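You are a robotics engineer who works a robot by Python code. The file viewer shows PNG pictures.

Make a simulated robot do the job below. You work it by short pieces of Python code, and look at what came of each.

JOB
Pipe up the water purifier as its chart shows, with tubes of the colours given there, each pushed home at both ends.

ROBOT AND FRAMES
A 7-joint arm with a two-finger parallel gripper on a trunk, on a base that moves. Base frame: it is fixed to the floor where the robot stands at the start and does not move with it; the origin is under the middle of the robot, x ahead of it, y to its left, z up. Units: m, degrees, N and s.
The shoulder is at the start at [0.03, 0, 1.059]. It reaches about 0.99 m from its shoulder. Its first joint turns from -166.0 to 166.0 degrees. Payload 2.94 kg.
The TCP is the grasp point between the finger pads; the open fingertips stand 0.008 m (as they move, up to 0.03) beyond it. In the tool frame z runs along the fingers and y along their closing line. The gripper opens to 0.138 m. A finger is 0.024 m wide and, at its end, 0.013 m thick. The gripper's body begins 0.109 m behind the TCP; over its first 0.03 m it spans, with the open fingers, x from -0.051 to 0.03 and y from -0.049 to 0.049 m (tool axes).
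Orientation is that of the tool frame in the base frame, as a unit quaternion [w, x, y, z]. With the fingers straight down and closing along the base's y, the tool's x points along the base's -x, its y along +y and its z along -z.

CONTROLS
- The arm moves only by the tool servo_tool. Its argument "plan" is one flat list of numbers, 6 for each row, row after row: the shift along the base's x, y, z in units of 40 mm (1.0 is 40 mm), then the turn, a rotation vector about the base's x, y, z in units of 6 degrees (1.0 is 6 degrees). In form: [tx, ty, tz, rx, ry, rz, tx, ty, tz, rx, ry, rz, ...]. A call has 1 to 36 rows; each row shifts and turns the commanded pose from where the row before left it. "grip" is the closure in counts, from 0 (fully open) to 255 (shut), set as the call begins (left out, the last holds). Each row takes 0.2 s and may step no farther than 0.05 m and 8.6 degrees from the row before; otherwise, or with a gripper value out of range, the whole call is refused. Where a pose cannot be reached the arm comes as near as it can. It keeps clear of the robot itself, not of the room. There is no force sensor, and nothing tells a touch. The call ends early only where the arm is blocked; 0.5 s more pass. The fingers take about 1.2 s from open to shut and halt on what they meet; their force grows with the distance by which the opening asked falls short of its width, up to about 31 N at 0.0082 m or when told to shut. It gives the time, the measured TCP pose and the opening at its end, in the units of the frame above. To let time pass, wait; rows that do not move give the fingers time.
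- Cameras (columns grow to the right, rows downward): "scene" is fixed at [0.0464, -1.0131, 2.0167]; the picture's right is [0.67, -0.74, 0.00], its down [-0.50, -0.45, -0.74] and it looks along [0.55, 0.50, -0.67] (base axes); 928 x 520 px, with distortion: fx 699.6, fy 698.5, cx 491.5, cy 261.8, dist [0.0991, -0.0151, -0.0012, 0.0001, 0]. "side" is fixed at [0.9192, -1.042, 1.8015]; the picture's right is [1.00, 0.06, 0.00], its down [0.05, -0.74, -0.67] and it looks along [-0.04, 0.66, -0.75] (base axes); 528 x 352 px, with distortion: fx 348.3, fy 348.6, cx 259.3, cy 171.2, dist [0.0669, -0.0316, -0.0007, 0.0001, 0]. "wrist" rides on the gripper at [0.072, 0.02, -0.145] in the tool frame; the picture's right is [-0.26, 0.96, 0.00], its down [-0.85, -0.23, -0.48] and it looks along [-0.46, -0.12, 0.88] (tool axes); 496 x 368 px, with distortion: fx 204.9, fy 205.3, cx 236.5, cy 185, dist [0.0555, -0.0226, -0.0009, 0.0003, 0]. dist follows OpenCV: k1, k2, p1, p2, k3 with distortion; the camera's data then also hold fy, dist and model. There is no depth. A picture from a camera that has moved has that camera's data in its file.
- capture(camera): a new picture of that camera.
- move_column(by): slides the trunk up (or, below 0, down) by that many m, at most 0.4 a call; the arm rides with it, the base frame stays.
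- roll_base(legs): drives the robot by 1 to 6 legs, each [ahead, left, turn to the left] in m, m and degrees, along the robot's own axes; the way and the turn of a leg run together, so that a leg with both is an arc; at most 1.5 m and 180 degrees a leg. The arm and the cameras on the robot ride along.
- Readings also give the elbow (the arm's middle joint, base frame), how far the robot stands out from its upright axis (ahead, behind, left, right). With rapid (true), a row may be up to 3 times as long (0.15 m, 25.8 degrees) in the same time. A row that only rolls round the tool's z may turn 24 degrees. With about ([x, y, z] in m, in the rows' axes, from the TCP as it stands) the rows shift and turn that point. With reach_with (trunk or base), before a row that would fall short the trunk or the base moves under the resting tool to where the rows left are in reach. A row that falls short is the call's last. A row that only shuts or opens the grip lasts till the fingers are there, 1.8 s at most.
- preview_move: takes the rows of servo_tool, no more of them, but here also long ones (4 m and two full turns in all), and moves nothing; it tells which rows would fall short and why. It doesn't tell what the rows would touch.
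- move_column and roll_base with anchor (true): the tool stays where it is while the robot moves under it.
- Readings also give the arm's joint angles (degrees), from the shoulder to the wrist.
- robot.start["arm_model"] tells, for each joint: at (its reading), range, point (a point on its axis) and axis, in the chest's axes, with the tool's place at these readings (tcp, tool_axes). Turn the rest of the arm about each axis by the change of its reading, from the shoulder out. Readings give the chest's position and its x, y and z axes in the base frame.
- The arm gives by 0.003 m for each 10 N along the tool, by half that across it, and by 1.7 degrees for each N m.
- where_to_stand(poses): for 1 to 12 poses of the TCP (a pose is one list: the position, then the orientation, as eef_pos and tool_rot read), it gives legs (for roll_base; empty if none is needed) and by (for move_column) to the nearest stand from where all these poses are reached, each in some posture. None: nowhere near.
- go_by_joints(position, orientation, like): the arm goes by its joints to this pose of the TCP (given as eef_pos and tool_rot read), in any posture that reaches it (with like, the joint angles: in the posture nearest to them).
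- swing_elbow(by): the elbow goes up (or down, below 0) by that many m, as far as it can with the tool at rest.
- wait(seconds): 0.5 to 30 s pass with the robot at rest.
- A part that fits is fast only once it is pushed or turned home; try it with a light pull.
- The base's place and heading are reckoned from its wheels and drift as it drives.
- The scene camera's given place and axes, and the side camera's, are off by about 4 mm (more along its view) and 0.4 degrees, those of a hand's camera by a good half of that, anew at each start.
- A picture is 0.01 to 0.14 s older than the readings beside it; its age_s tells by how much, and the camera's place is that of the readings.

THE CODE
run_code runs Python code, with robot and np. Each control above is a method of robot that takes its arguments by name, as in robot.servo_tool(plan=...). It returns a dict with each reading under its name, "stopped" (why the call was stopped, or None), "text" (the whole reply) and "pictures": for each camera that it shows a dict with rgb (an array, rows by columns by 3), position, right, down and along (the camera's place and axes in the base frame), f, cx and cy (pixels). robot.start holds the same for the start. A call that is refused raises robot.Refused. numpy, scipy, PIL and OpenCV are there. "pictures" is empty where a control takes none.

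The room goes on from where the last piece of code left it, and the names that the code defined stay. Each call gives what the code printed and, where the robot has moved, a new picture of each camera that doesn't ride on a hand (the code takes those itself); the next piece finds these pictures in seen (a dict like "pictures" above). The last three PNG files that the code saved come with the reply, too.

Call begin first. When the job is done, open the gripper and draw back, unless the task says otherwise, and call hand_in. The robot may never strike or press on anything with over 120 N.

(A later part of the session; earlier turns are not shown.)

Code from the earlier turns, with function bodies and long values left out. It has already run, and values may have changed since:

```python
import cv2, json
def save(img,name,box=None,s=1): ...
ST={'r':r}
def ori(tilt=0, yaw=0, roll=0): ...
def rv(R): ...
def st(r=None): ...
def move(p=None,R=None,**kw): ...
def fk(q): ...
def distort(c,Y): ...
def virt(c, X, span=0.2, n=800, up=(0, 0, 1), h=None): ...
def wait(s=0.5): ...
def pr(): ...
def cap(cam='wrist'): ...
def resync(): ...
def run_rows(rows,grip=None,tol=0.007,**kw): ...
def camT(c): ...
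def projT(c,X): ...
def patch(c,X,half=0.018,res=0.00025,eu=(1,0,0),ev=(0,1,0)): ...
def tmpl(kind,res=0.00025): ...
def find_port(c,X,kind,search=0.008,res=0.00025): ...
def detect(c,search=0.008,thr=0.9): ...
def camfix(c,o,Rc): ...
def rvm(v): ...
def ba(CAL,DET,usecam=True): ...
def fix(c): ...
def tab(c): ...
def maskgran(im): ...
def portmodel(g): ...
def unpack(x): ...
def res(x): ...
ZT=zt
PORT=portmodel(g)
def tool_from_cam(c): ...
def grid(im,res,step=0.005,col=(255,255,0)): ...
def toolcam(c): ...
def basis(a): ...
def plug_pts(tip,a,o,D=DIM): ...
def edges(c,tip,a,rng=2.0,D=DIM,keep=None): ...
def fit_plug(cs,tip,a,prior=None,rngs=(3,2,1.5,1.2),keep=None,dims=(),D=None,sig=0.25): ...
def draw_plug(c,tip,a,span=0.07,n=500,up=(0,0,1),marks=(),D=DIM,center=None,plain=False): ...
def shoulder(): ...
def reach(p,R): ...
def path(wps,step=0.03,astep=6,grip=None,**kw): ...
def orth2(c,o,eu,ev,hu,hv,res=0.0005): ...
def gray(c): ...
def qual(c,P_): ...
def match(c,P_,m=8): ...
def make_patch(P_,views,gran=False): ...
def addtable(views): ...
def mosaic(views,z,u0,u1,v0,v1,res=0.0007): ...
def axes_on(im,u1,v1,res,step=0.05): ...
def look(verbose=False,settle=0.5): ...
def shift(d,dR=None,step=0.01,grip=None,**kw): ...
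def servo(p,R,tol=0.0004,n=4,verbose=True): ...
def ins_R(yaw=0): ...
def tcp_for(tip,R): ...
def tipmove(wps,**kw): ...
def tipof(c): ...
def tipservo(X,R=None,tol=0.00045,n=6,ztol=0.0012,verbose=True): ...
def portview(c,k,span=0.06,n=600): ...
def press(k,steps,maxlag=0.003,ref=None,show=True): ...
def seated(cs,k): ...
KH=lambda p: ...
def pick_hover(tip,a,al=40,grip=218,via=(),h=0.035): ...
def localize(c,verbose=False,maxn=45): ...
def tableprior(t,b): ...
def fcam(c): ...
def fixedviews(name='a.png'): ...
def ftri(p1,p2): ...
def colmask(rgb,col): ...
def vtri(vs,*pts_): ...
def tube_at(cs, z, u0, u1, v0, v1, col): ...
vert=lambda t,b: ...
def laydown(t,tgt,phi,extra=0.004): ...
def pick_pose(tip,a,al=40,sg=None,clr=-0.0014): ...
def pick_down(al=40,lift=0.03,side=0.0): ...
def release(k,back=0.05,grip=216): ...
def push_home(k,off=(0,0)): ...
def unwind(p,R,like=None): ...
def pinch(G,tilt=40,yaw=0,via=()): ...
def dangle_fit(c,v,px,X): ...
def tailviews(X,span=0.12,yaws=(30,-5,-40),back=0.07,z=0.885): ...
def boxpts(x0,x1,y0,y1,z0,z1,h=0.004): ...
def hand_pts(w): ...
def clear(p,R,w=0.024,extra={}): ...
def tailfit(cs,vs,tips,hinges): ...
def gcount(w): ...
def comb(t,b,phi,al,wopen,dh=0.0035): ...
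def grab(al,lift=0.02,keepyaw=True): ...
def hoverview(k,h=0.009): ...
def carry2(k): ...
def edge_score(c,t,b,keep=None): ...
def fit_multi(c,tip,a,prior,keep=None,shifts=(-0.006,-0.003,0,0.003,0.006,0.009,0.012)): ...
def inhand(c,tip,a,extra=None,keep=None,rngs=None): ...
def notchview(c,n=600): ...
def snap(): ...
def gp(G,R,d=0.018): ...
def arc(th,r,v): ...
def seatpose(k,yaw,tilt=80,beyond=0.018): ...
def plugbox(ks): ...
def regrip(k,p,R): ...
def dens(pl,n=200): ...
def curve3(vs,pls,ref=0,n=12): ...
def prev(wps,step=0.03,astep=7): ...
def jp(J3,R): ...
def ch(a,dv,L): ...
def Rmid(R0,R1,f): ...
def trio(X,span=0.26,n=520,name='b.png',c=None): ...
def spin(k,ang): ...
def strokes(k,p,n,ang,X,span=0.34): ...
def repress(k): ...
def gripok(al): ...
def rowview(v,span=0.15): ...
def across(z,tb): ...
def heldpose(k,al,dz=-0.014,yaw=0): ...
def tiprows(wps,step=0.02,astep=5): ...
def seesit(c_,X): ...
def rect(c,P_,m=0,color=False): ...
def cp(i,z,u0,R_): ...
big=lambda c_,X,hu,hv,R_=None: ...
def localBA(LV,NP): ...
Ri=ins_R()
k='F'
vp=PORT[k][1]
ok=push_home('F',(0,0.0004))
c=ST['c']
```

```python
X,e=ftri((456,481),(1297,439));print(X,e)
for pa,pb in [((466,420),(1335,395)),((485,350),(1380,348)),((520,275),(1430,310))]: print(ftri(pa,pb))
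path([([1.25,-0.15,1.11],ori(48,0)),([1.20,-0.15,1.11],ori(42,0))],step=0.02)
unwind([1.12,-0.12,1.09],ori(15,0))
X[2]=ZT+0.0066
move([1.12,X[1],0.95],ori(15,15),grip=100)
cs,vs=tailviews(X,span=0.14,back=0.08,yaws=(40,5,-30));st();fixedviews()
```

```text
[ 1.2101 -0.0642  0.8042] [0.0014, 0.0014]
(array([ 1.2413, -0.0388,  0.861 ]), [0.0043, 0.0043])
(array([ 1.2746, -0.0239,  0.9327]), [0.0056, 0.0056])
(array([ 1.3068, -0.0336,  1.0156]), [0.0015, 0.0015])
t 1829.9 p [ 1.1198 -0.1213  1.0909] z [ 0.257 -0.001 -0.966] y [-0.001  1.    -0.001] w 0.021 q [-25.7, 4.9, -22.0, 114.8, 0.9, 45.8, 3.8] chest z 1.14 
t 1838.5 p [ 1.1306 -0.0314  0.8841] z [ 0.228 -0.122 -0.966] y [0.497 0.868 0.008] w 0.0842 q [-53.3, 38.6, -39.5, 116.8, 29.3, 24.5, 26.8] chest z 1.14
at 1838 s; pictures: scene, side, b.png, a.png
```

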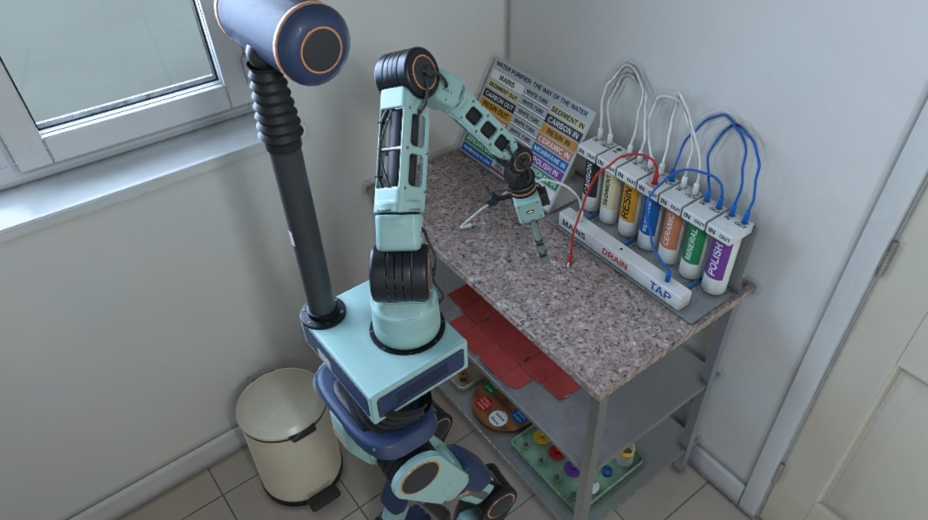

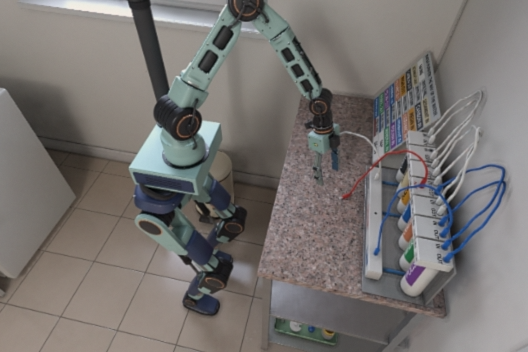

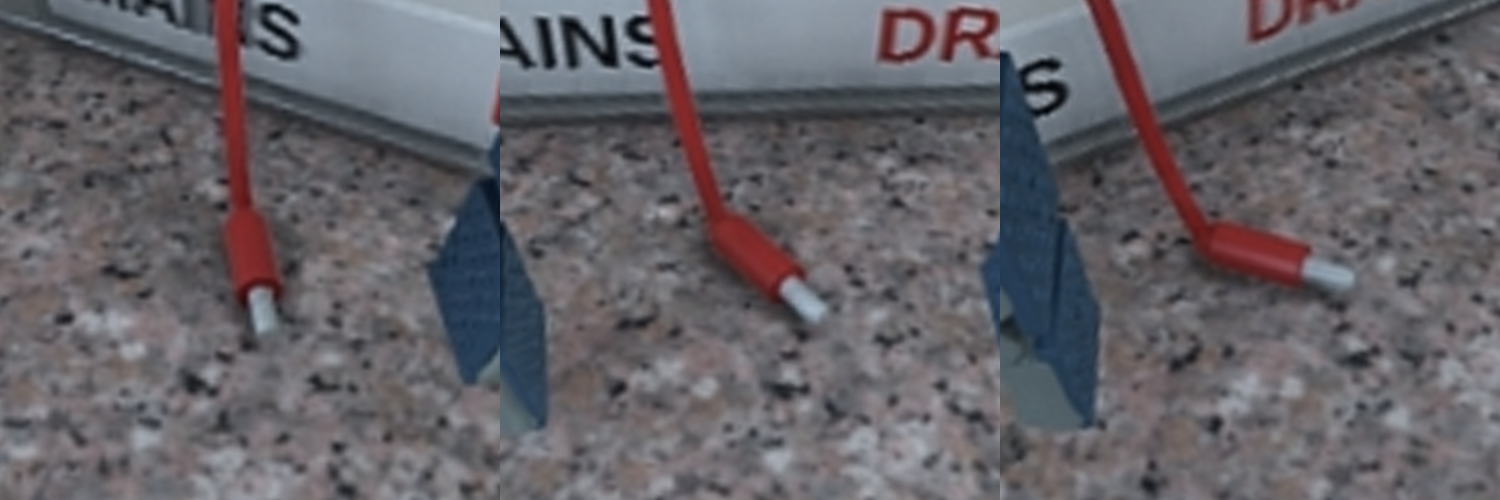

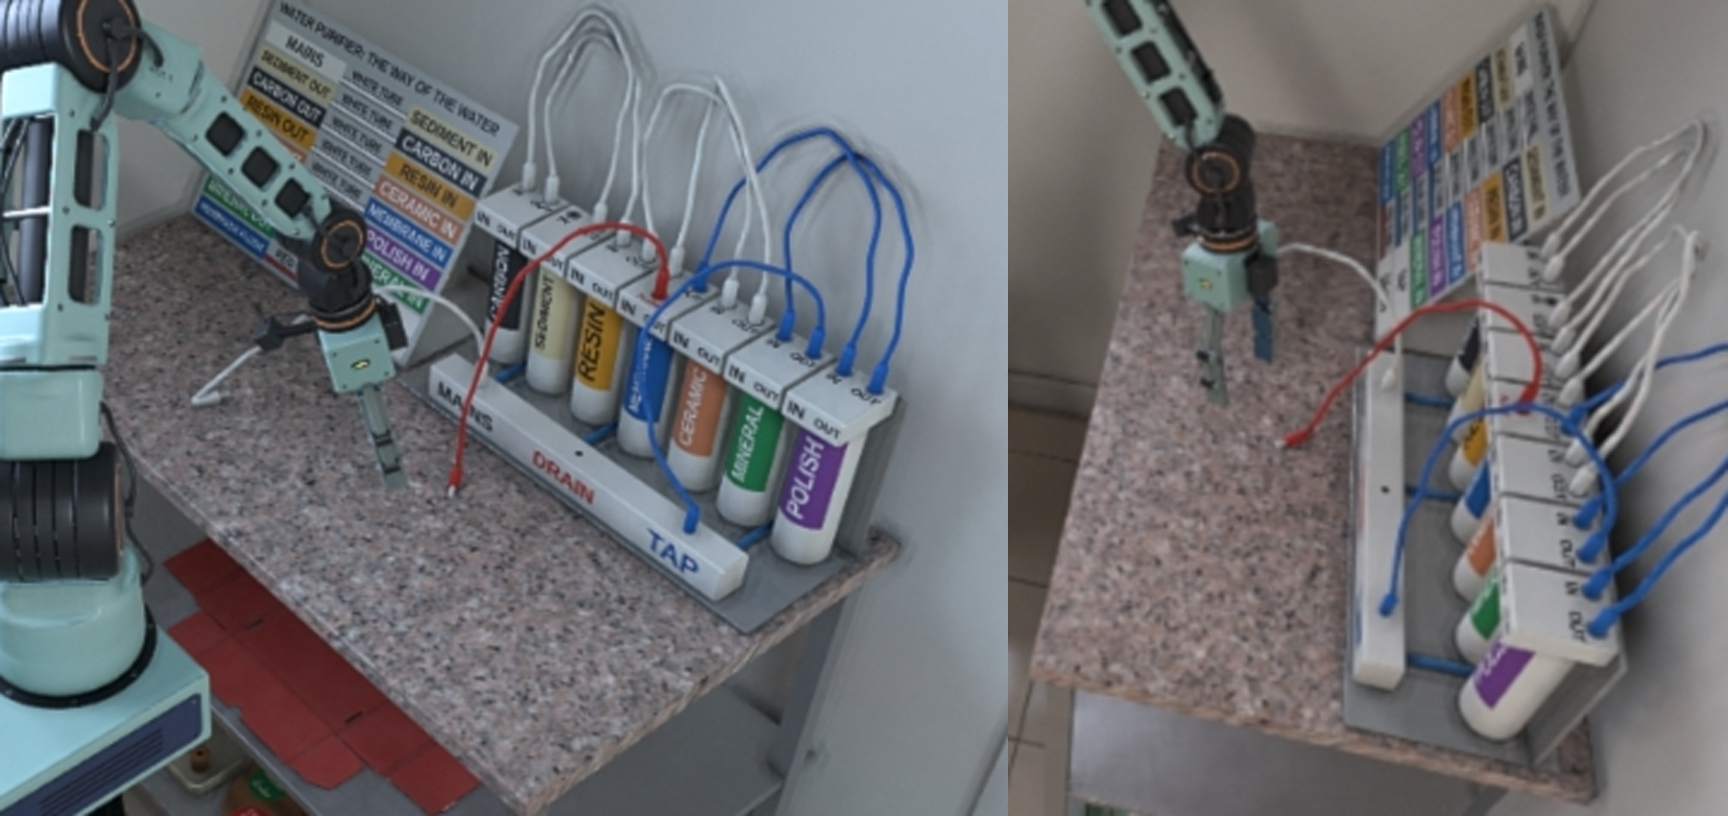

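```python
tR,bR=tailfit(cs,vs,[(266,330),(822,316),(1353,281)],[(241,215),(718,224),(1203,242)])
RED=np.array([ftri(pa,pb)[0] for pa,pb in [((459,460),(1307,431)),((464,420),(1332,398)),((484,350),(1376,350)),((520,280),(1424,312)),((560,243),(1468,302)),((610,226),(1510,312)),((655,240),(1538,352))]])
WHT=np.array([ftri(pa,pb)[0] for pa,pb in [((482,360),(1390,362)),((475,320),(1390,320)),((440,296),(1378,290)),((395,290),(1350,266))]])
print(RED.round(3));print(WHT.round(3))
def densX(P,n=60):
    s=np.r_[0,np.cumsum(np.linalg.norm(np.diff(P,axis=0),axis=1))];q=np.linspace(0,s[-1],n);return np.stack([np.interp(q,s,P[:,i]) for i in range(3)],1)
def into(p,R,P):
    Y=(densX(P)-p)@R;o={}
    for nme,(lo,hi) in dict(body=((-.031,-.052,-.17),(.031,.052,-.109)),box=((-.053,-.028,-.19),(-.03,.028,-.125)),wrist=((-.045,-.045,-.31),(.045,.045,-.17))).items():
        q=np.maximum(np.array(lo)-Y,Y-np.array(hi));o[nme]=int(1000*(np.linalg.norm(np.maximum(q,0),axis=1)+np.minimum(q.max(1),0)).min())
    return o
hg=tR-0.0465*bR
for phi in (185,200,215,225):
  for al in (20,24):
    a_=np.array([np.cos(np.radians(phi)),np.sin(np.radians(phi)),0]);pp,Rp=pick_pose(hg+0.0465*a_,a_,al)
    print(phi,al,'%.3f'%reach(pp,Rp),{k_:v_.split(',')[0] for k_,v_ in clear(pp,Rp,0.024).items()},'red',into(pp,Rp,RED),'white',into(pp,Rp,WHT))
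```

```text
0.0005 0.0007 [ 1.1863 -0.0817  0.8082] [-0.8054 -0.5923  0.0224] rms 1.01 [0.17 0.16 0.31] h 6.4 hinge [ 1.2238 -0.0542  0.8072] phi 216
[[ 1.219 -0.06   0.822]
 [ 1.239 -0.04   0.86 ]
 [ 1.27  -0.027  0.935]
 [ 1.3   -0.04   1.016]
 [ 1.331 -0.06   1.058]
 [ 1.36  -0.096  1.086]
 [ 1.385 -0.135  1.078]]
[[ 1.295 -0.003  0.894]
 [ 1.28  -0.001  0.956]
 [ 1.264  0.037  0.969]
 [ 1.232  0.072  0.969]]
185 20 0.651 {'finger': '39 block', 'body': '29 heads', 'cam': '111 heads'} red {'body': -12, 'box': 11, 'wrist': -27} white {'body': -4, 'box': 19, 'wrist': 27}
185 24 0.671 {'finger': '35 block', 'body': '12 heads', 'cam': '96 heads'} red {'body': -23, 'box': 21, 'wrist': -40} white {'body': -4, 'box': 19, 'wrist': 27}
200 20 0.651 {'finger': '31 block', 'body': '24 heads', 'cam': '113 heads'} red {'body': -10, 'box': 7, 'wrist': -27} white {'body': -1, 'box': 0, 'wrist': 19}
200 24 0.670 {'finger': '27 block', 'body': '8 heads', 'cam': '99 heads'} red {'body': -21, 'box': 17, 'wrist': -32} white {'body': -11, 'box': 0, 'wrist': 18}
215 20 0.645 {'finger': '26 block', 'body': '26 heads', 'cam': '117 heads'} red {'body': -12, 'box': 7, 'wrist': -17} white {'body': 6, 'box': -11, 'wrist': 9}
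215 24 0.663 {'finger': '22 block', 'body': '13 heads', 'cam': '104 heads'} red {'body': -22, 'box': 17, 'wrist': -17} white {'body': -5, 'box': -6, 'wrist': 7}
225 20 0.639 {'finger': '23 block', 'body': '32 heads', 'cam': '120 heads'} red {'body': -15, 'box': 9, 'wrist': -8} white {'body': 7, 'box': -11, 'wrist': 5}
225 24 0.656 {'finger': '20 block', 'body': '20 heads', 'cam': '109 heads'} red {'body': -24, 'box': 19, 'wrist': -8} white {'body': -4, 'box': -6, 'wrist': 1}
at 1838 s; pictures: c.png
```

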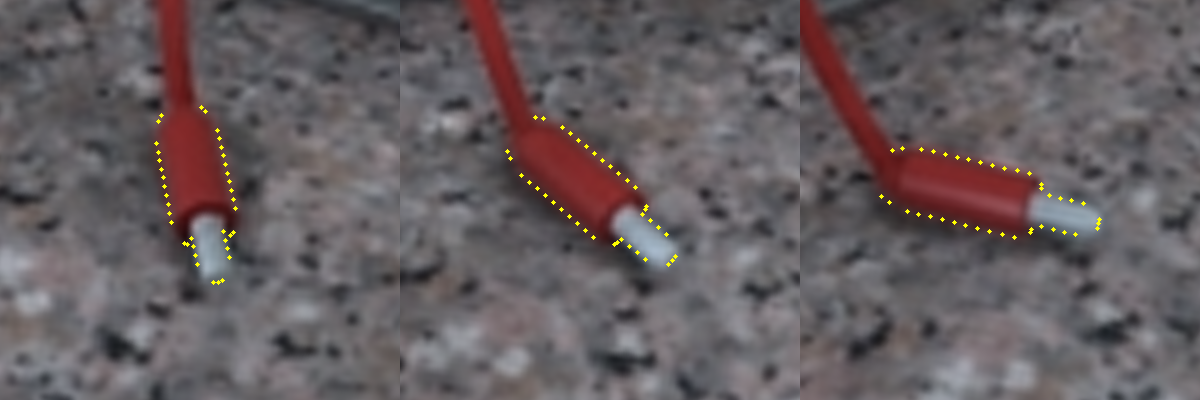

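```python
BLU=np.array([[1.302,-0.301,0.884],[1.3024,-0.2367,0.9237],[1.3077,-0.2134,0.9797],[1.3273,-0.1969,1.0294],[1.3613,-0.2117,1.0854],[1.395,-0.2581,1.1104]])
WHT2=np.vstack([WHT,[[1.16,0.14,0.90],[1.07,0.21,0.81]]])
def into(p,R,P):
    Y=(densX(P)-p)@R;o={}
    for nme,(lo,hi) in dict(body=((-.031,-.052,-.17),(.031,.052,-.109)),box=((-.053,-.028,-.19),(-.03,.028,-.125)),wrist=((-.045,-.045,-.31),(.045,.045,-.17)),cam=((.03,0,-.195),(.11,.05,-.135)),link=((-.012,-.049,-.109),(.012,.049,-.06))).items():
        q=np.maximum(np.array(lo)-Y,Y-np.array(hi));o[nme]=int(1000*(np.linalg.norm(np.maximum(q,0),axis=1)+np.minimum(q.max(1),0)).min())
    return o
def ev(hg,phi,al):
    a_=np.array([np.cos(np.radians(phi)),np.sin(np.radians(phi)),0]);pp,Rp=pick_pose(hg+0.0465*a_,a_,al)
    print(phi,al,'%.3f'%reach(pp,Rp),{k_:v_.split(',')[0] for k_,v_ in clear(pp,Rp,0.024).items()},'red',into(pp,Rp,RED),'white',min(into(pp,Rp,WHT2).values()),'blue',min(into(pp,Rp,BLU).values()))
ev(hg,216,10);ev(hg,216,5)
for phi in (100,115,130,145):
    for al in (10,28): ev(hg,phi,al)
```

```text
216 10 0.598 {'finger': '33 plate', 'body': '61 heads', 'cam': '137 block'} red {'body': 14, 'box': -5, 'wrist': 4, 'cam': 78, 'link': 21} white 13 blue 125
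216 5 0.574 {'finger': '35 plate', 'body': '77 heads', 'cam': '142 block'} red {'body': 26, 'box': 8, 'wrist': 21, 'cam': 92, 'link': 28} white 27 blue 125
100 10 0.568 {'finger': '23 plate', 'body': '80 block', 'cam': '93 heads'} red {'body': 1, 'box': 59, 'wrist': 26, 'cam': 13, 'link': 0} white 10 blue 95
100 28 0.582 {'finger': '20 block', 'body': '60 block', 'cam': '81 heads'} red {'body': 33, 'box': 96, 'wrist': 46, 'cam': 16, 'link': 25} white 43 blue 30
115 10 0.577 {'finger': '26 block', 'body': '72 heads', 'cam': '99 heads'} red {'body': 2, 'box': 48, 'wrist': 24, 'cam': 25, 'link': -7} white 19 blue 103
115 28 0.612 {'finger': '17 block', 'body': '38 heads', 'cam': '70 heads'} red {'body': 19, 'box': 85, 'wrist': 32, 'cam': 14, 'link': 17} white 39 blue 19
130 10 0.585 {'finger': '29 plate', 'body': '63 heads', 'cam': '108 heads'} red {'body': 1, 'box': 36, 'wrist': 18, 'cam': 38, 'link': -6} white 25 blue 104
130 28 0.638 {'finger': '16 block', 'body': '14 heads', 'cam': '64 heads'} red {'body': 6, 'box': 73, 'wrist': 19, 'cam': 8, 'link': 8} white 33 blue 22
145 10 0.592 {'finger': '34 plate', 'body': '60 heads', 'cam': '119 heads'} red {'body': -3, 'box': 23, 'wrist': 8, 'cam': 51, 'link': 1} white 24 blue 98
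145 28 0.660 {'finger': '19 block', 'body': '-0 heads', 'cam': '64 heads'} red {'body': -2, 'box': 59, 'wrist': -10, 'cam': 2, 'link': 0} white 24 blue 18
at 1838 s; pictures: none, as the robot has not moved
```

```python
move([1.13,-0.11,0.89],ori(5,30),grip=gcount(0.03))
comb(tR,bR,216,10,0.026)
tip,a=ST['plug'];c=ST['c'];t2,b2,info=fit_multi(c,tip,a,tableprior,None,shifts=(-0.006,-0.003,0,0.003,0.006,0.009,0.012));print(t2,b2,info['rms'],info['n'],((t2-tR)*1000).round(1));ST['plug']=(t2,b2)
save(draw_plug(c,t2,b2,0.1,600,up=-b2),'c.png');st()
```

```text
{'finger': '34 block, table 4', 'body': '61 heads, table 134', 'cam': '141 block, table 171'} {'finger': '35 plate, table 0', 'body': '61 heads, table 131', 'cam': '138 block, table 167'}
at [-0.6 -0.6  3.9]
plug [ 1.186  -0.0818  0.8086] [-0.8025 -0.5967  0.0041] rms 0.82
  scores [(40.3, -0.0), (40.0, -0.0), (39.7, -0.0), (23.2, 9.7), (23.0, 6.0)]
[ 1.186  -0.0818  0.8086] [-0.8027 -0.5964  0.0042] 0.812831754655735 [39] [-0.3 -0.1  0.4]
t 1849.5 p [ 1.2125 -0.0626  0.8349] z [-0.139 -0.101 -0.985] y [-0.591  0.807  0.   ] w 0.0205 q [-20.2, 56.5, -14.8, 77.2, 9.8, 56.8, -30.8] chest z 1.1387
at 1850 s; pictures: scene, side, b.png, c.png
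```

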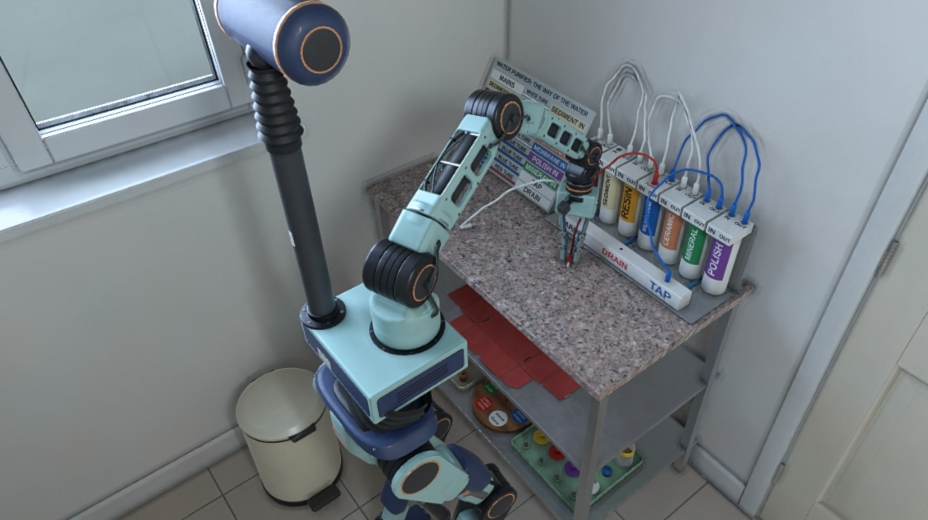

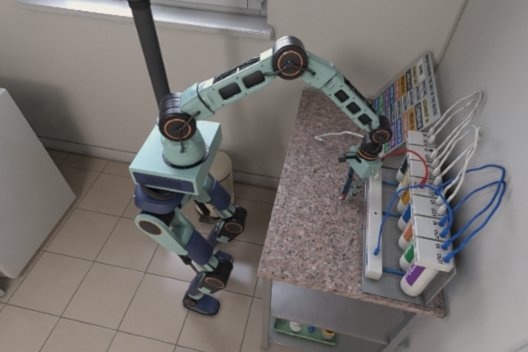

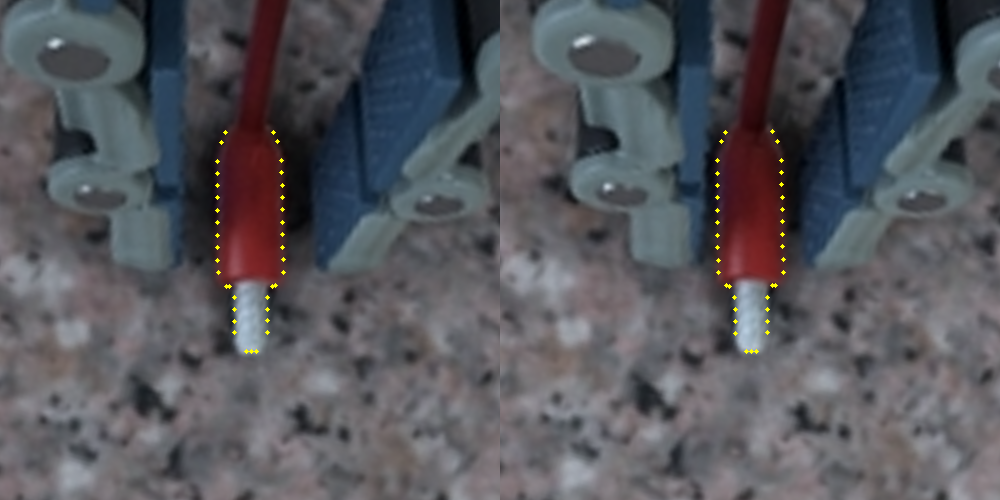

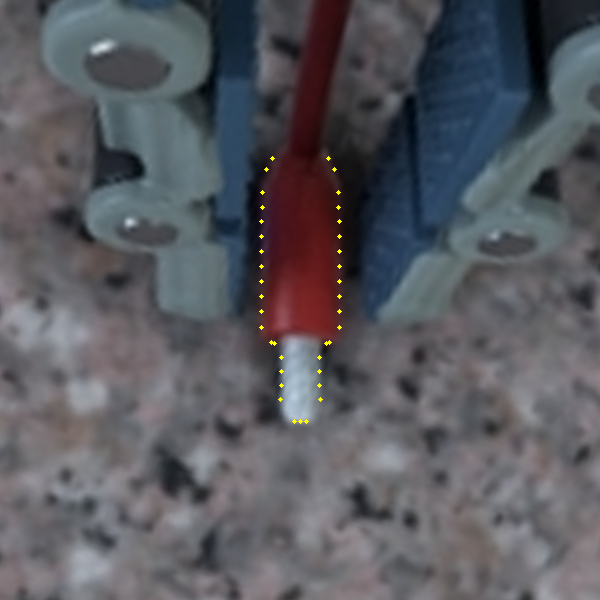

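```python
grab(10);assert gripok(10)
def aof(phi): return np.array([np.cos(np.radians(phi)),np.sin(np.radians(phi)),0])
hg2=np.array([1.208,-0.062,ZT+0.0066]);w=[]
for phi in (200,170,140,115): w.append((hg2+0.0465*aof(phi)+[0,0,0.014],ori(3,phi-180)))
w.append((hg2+0.0465*aof(115)+[0,0,0.006],ori(-10,-65)))
tipmove(w,step=0.012,astep=5);c=look(True);t,b=tipof(c);print(t,b)
save(np.hstack([draw_plug(c,t,b,0.08,600,up=-b),cv2.resize(c['rgb'][::-1,::-1],(809,600),interpolation=cv2.INTER_CUBIC)]),'c.png');fixedviews();st()
```

```text
{'finger': '35 plate, table 0', 'body': '61 heads, table 131', 'cam': '139 block, table 167'}
down [ 0.27 -0.6   0.13]
  scores [(30.1, -0.1), (29.9, -0.0), (29.3, -0.1), (15.3, 9.5), (15.3, 9.7)]
w 0.0124 tt [0.0285 0.0006 0.0275] alpha 9.7 [0.9857 0.0042 0.168 ] rms 0.68 [27] tip beyond fingers 16.3
fix n 33 shift [-1.54  0.46 -0.3 ] [-0.02 -0.05 -0.07] rms 0.70 sd [0.15 0.13 0.12]
[ 1.1863 -0.017   0.814 ] [-0.4183  0.9083  0.0023]
t 1860.2 p [ 1.2015 -0.0469  0.8371] z [-0.069  0.156 -0.985] y [0.906 0.423 0.004] w 0.0124 q [-25.8, 54.3, -29.0, 88.2, 42.4, 52.9, 43.0] chest z 1.1393
at 1860 s; pictures: scene, side, b.png, c.png, a.png
```

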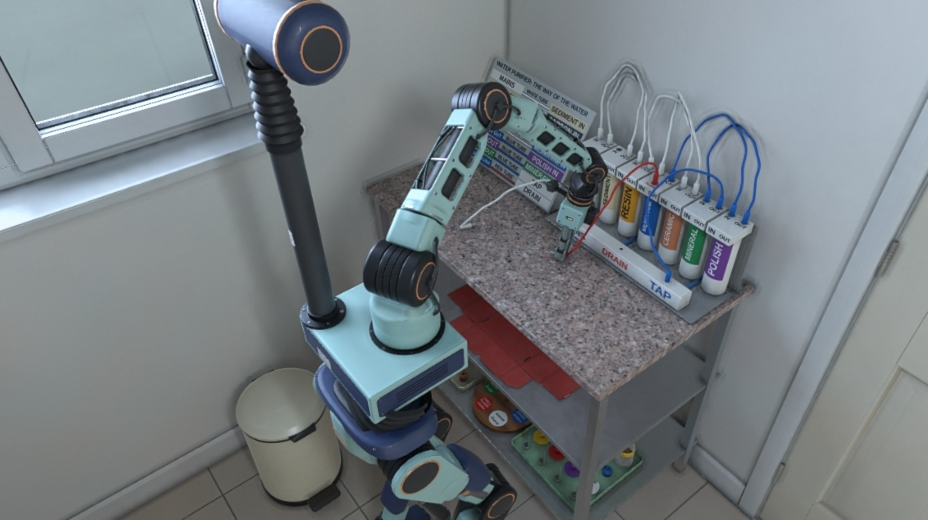

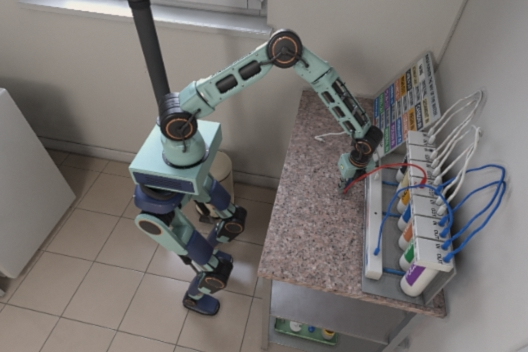

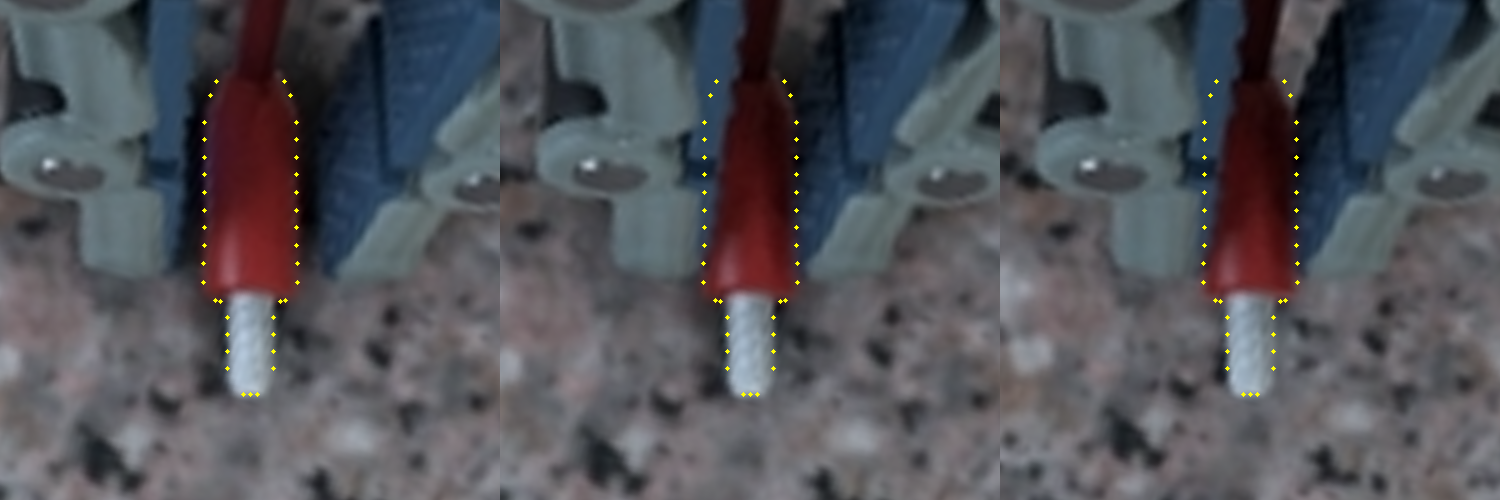

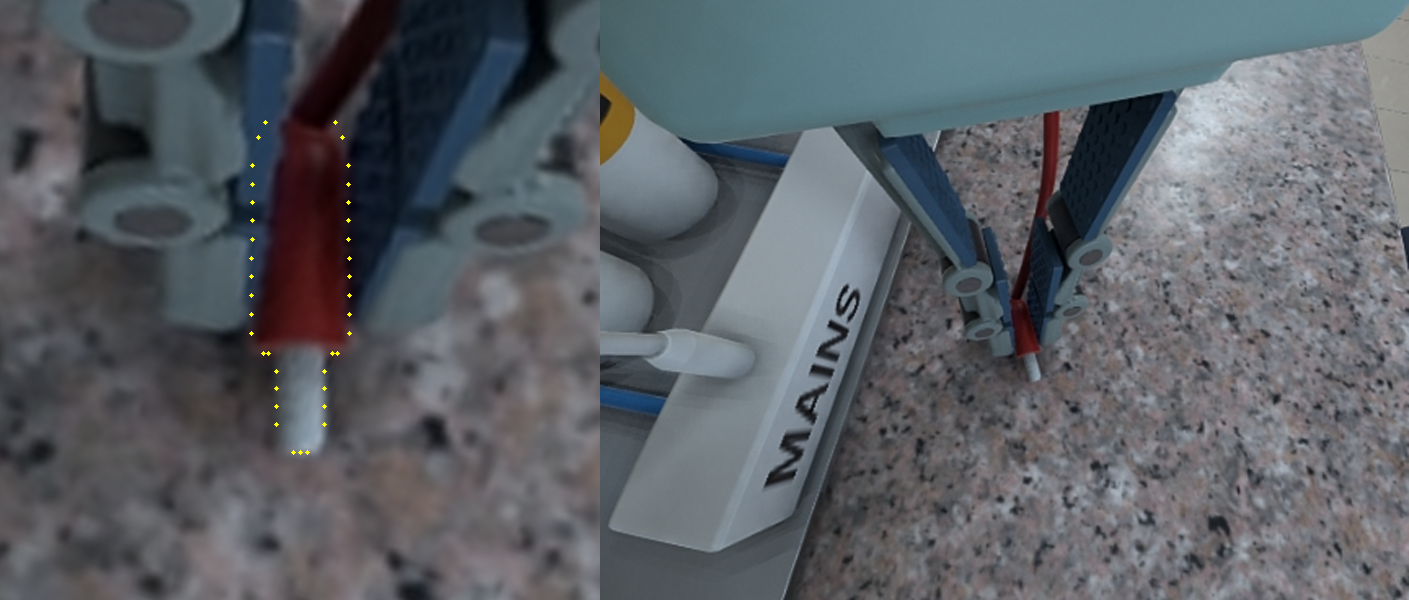

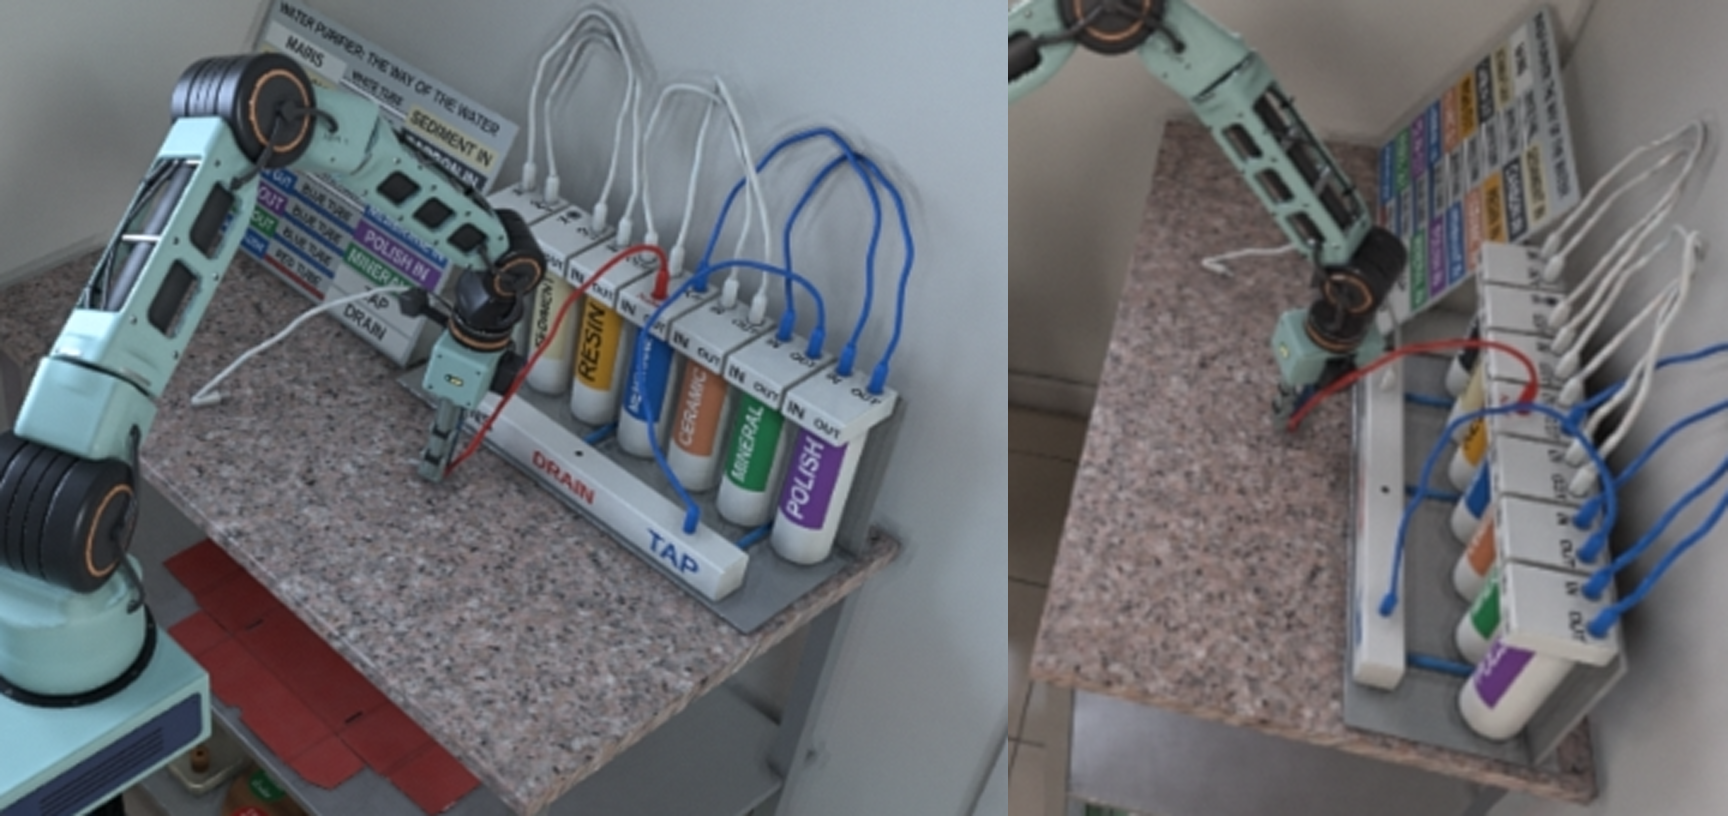

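```python
c=ST['c'];t,b=tipof(c);shift([0,0,ZT+0.0078-t[2]],step=0.003);c=look();t,b=tipof(c);print(t)
run_rows([[0]*6]*2,grip=gcount(0.0165));c=look();print('w',c['w'])
t2,b2,info=fit_multi(c,t,b,tableprior,None);print(t2,b2,'%.2f'%info['rms'],info['n'],((t2-t)*1000).round(1));ims=[draw_plug(c,t2,b2,0.09,500,up=-b)]
x_=aof(115)
def leanto(al,t2,b2,dh=0.0025):
    tip2=t2-0.028*b2+0.028*x_;pp,Rp=pick_pose([tip2[0],tip2[1],ZT+0.0065],x_,al);c=ST['c']
    shift(pp+[0,0,dh]-c['p'],rvm(rv(Rp@c['R'].T)),step=0.004);c=look()
    t3,b3,info=fit_multi(c,t2,b2,tableprior,None);print(al,t3,b3,'%.2f'%info['rms'],info['n'],((t3-t2)*1000).round(1));ims.append(draw_plug(c,t3,b3,0.09,500,up=-x_));return t3,b3,info
if info['rms']<1.1 and np.linalg.norm(t2-t)<0.005:
    t2,b2,info=leanto(11,t2,b2);t2,b2,info=leanto(17,t2,b2)
save(np.hstack(ims),'b.png');fixedviews()
```

```text
[ 1.1863 -0.017   0.8095]
w 0.0164
  scores [(34.8, -2.5), (33.6, -2.4), (25.3, -4.3), (15.1, 11.0), (13.7, 5.0)]
[ 1.1903 -0.0179  0.8085] [-0.3392  0.9407  0.0055] 0.88 [34] [ 4.  -0.9 -1. ]
  scores [(38.0, -4.4), (37.6, -4.4), (23.2, 1.0), (19.3, 1.5), (18.3, 5.3)]
11 [ 1.1947 -0.021   0.8085] [-0.2545  0.967   0.006 ] 0.84 [39] [ 4.4 -3.1 -0. ]
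  scores [(38.0, -3.3), (37.8, -3.3), (20.0, -1.0), (17.9, 9.5), (16.9, 4.9)]
17 [ 1.1971 -0.0238  0.8085] [-0.2356  0.9718  0.0059] 0.80 [38] [ 2.4 -2.8 -0. ]
at 1865 s; pictures: scene, side, b.png, a.png
```

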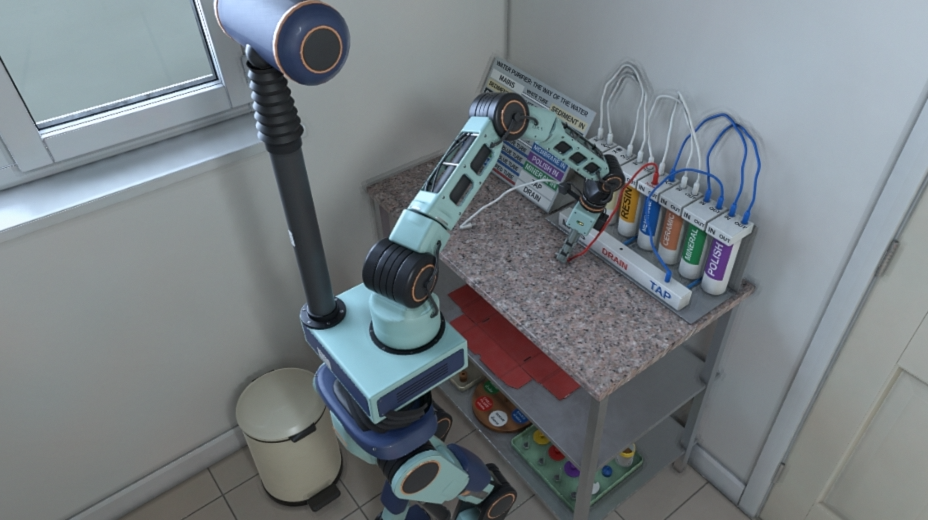

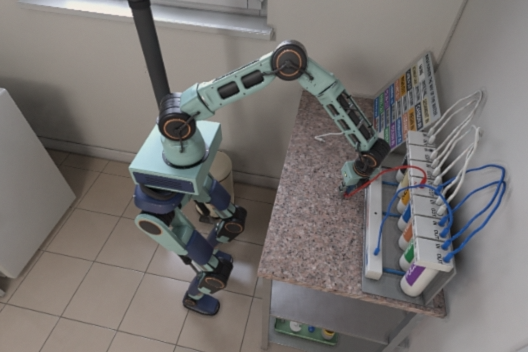

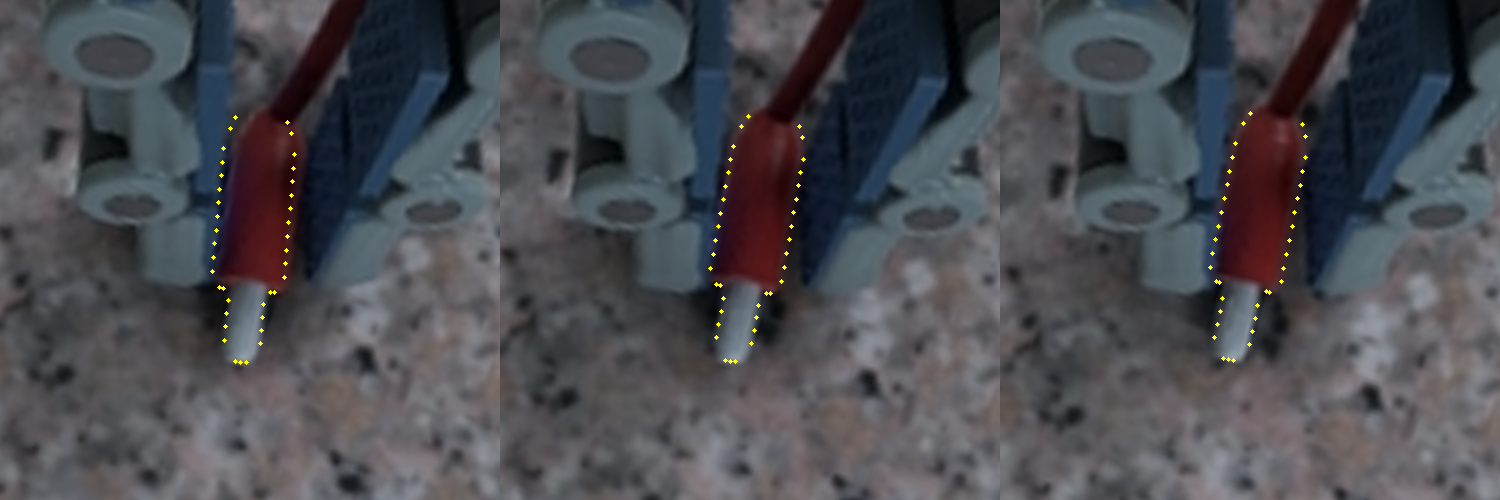

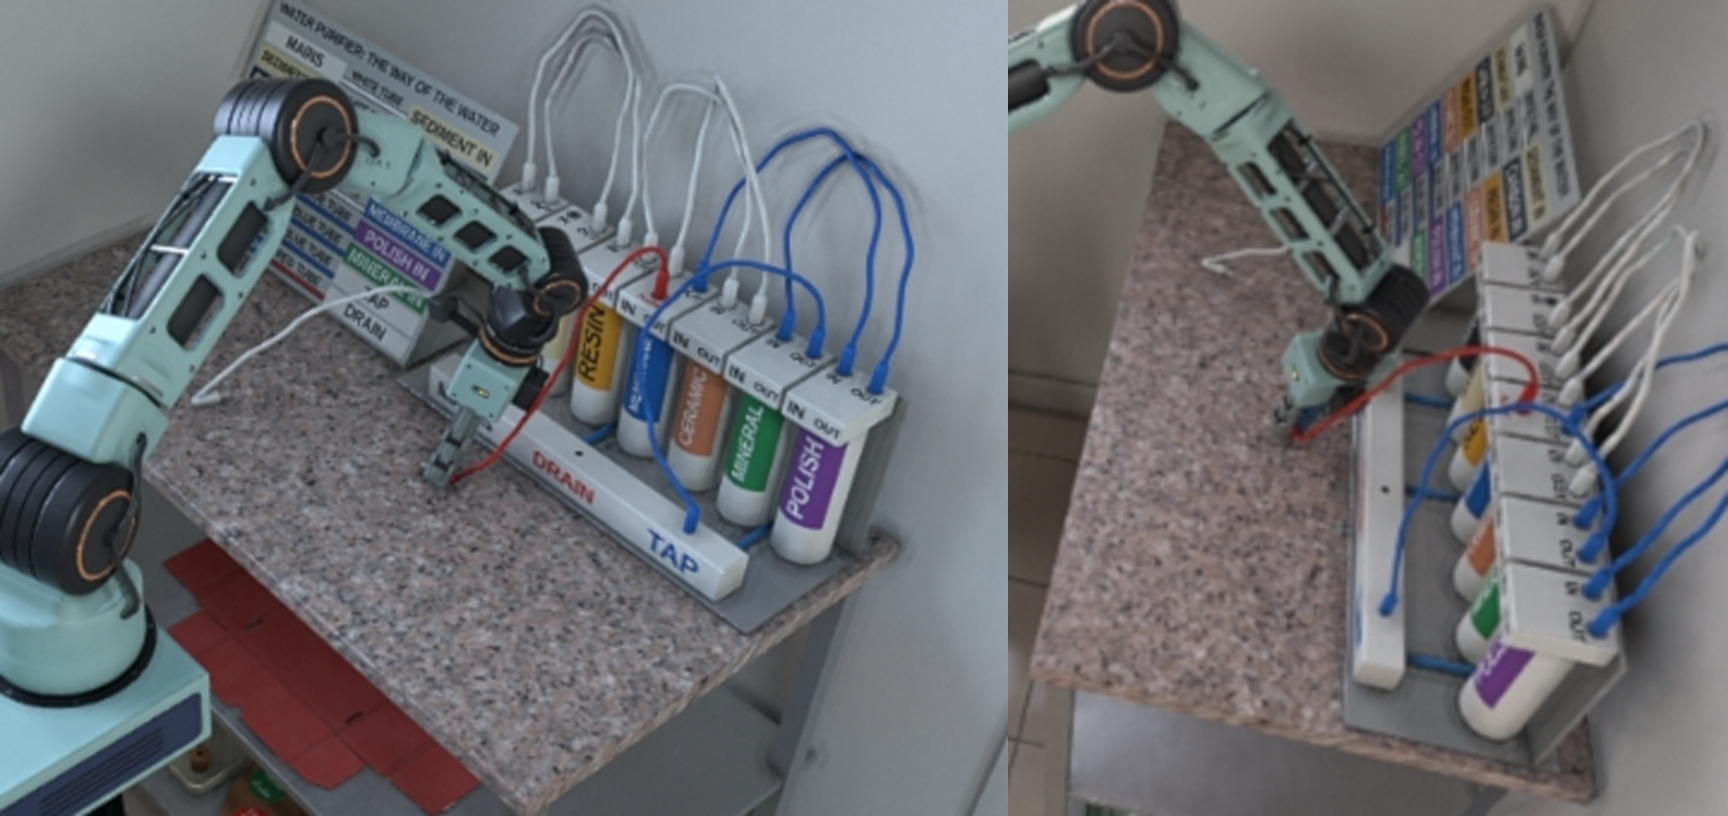

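```python
ims=[]
t2,b2,info=leanto(22,t2,b2);t2,b2,info=leanto(26,t2,b2);t2,b2,info=leanto(26,t2,b2,0.0015)
save(np.hstack(ims),'b.png');fixedviews();ST['plug']=(t2,b2);c=ST['c'];print(clear(c['p'],c['R'],0.017),into(c['p'],c['R'],BLU),c['R'].T@(t2-c['p']))
```

```text
scores [(27.4, -4.8), (27.2, -4.8), (21.2, 1.3), (19.5, 7.7), (19.4, 7.6)]
22 [ 1.1997 -0.0281  0.8085] [-0.2265  0.974   0.0055] 1.01 [33] [ 2.6 -4.3  0. ]
  scores [(25.3, -4.2), (25.1, -4.2), (21.3, 4.9), (19.8, 5.0), (19.5, -0.3)]
26 [ 1.2002 -0.0324  0.8085] [-0.2449  0.9695  0.005 ] 0.99 [31] [ 0.5 -4.2 -0. ]
  scores [(30.8, -1.4), (30.2, -1.3), (21.9, 9.0), (21.6, 11.2), (19.8, 2.6)]
26 [ 1.2018 -0.0333  0.8085] [-0.2477  0.9688  0.0051] 1.00 [33] [ 1.7 -1.   0. ]
{'finger': '29 block, table 1', 'body': '50 heads, table 114', 'cam': '81 heads, table 165'} {'body': 68, 'box': 39, 'wrist': 16, 'cam': 105, 'link': 123} [0.0227 0.0061 0.0377]
at 1869 s; pictures: scene, side, b.png, a.png
```

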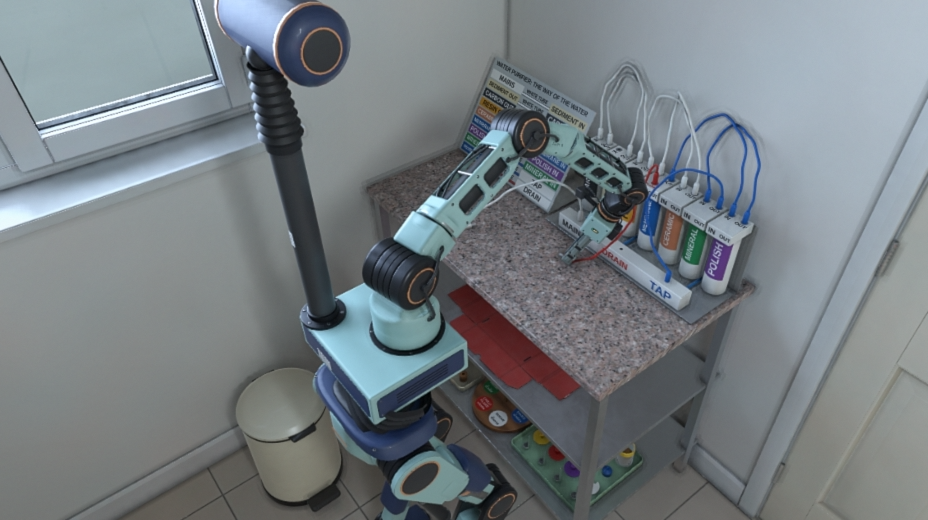

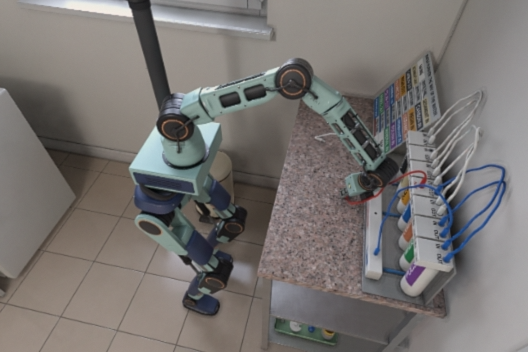

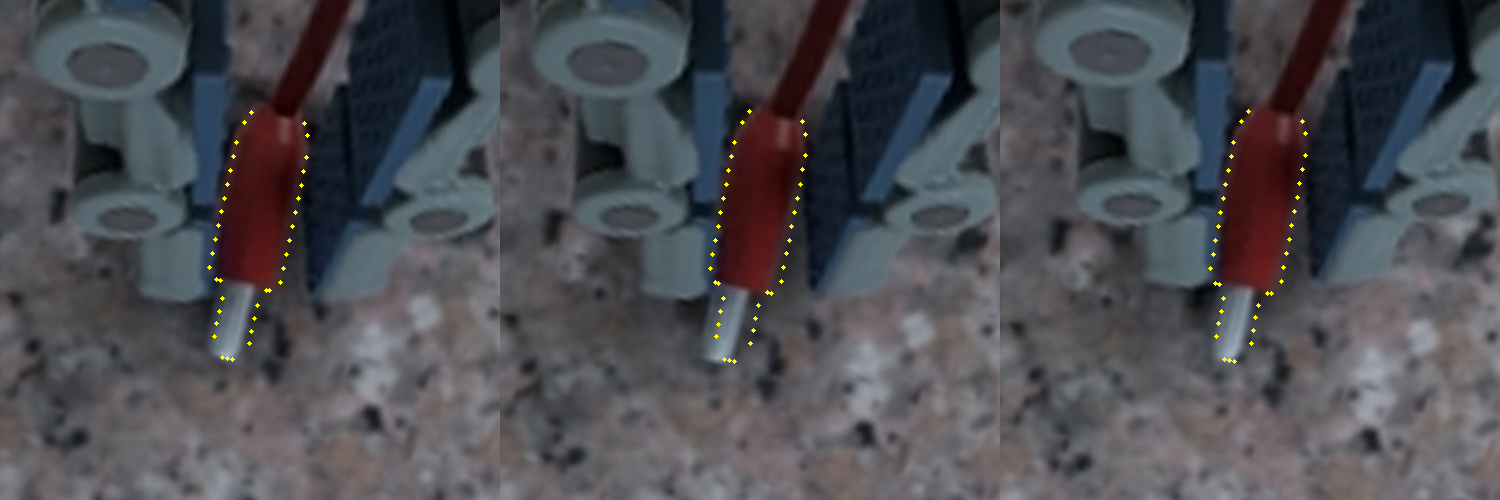

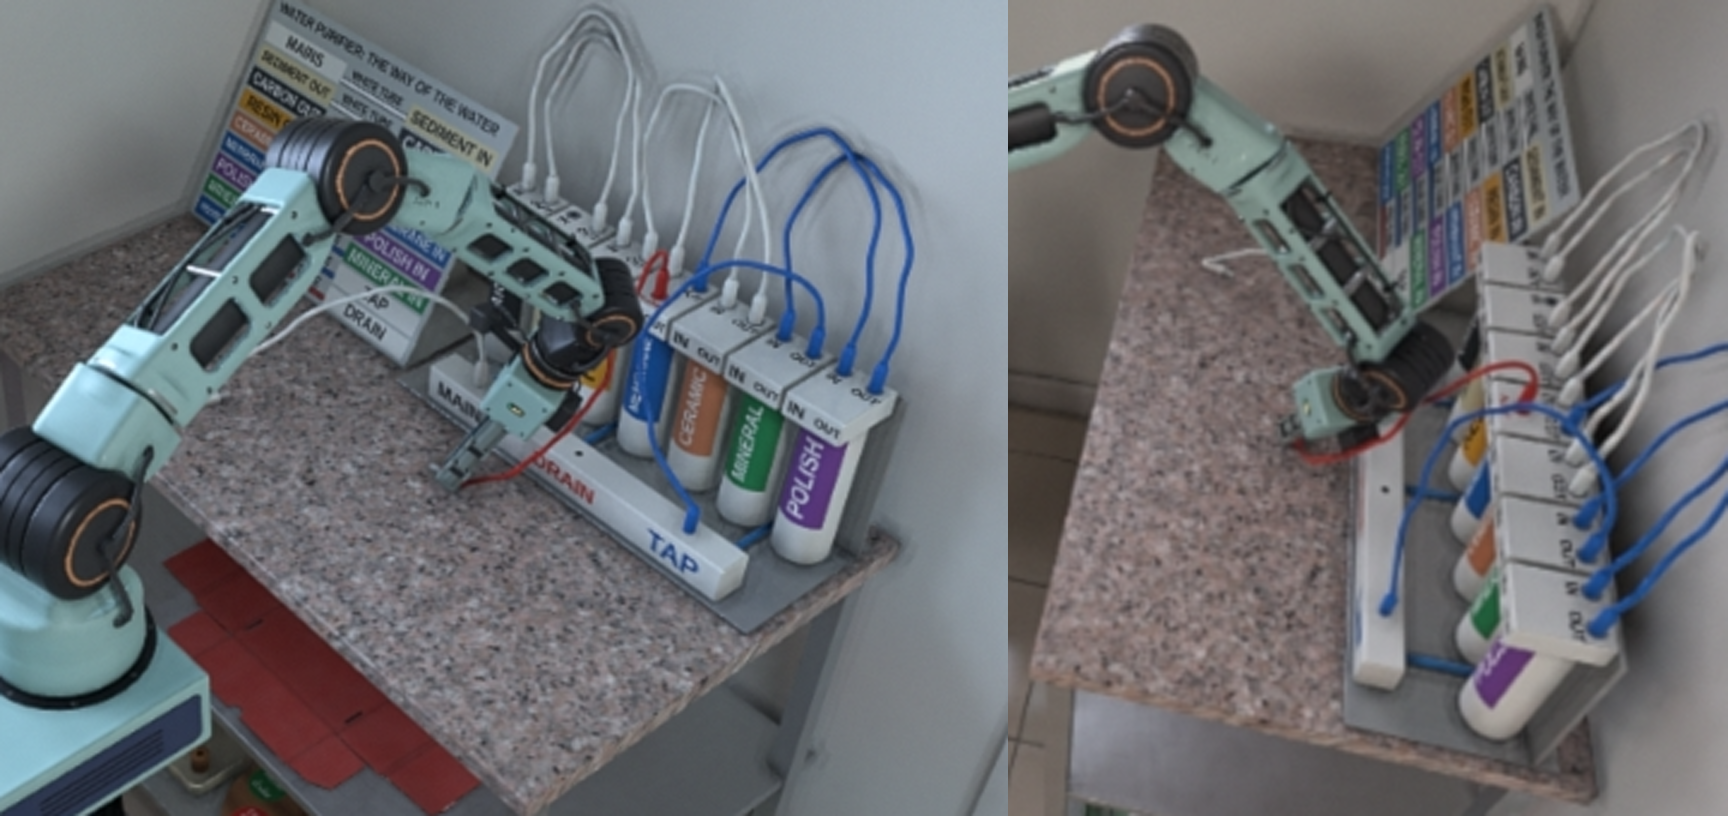

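```python
ST['plug']=(t2-0.0012*b2,b2);grab(26,lift=0.012);print(gripok(26));st()
```

```text
{'finger': '26 block, table -0', 'body': '49 heads, table 114', 'cam': '80 heads, table 164'}
down [ 0.07 -0.14 -0.27]
  scores [(23.8, -0.8), (23.7, -0.8), (14.9, 3.0), (14.4, 5.3), (12.9, 8.1)]
w 0.0126 tt [0.0247 0.0005 0.0374] alpha 25.9 [ 0.8997 -0.0102  0.4365] rms 0.69 [25] tip beyond fingers 15.7
True
t 1873.2 p [ 1.2119 -0.0726  0.8428] z [-0.192  0.399 -0.897] y [ 0.906  0.424 -0.006] w 0.0126 q [-11.3, 59.6, -23.7, 76.7, 46.8, 69.6, 35.5] chest z 1.1381
at 1873 s; pictures: scene, side, b.png
```

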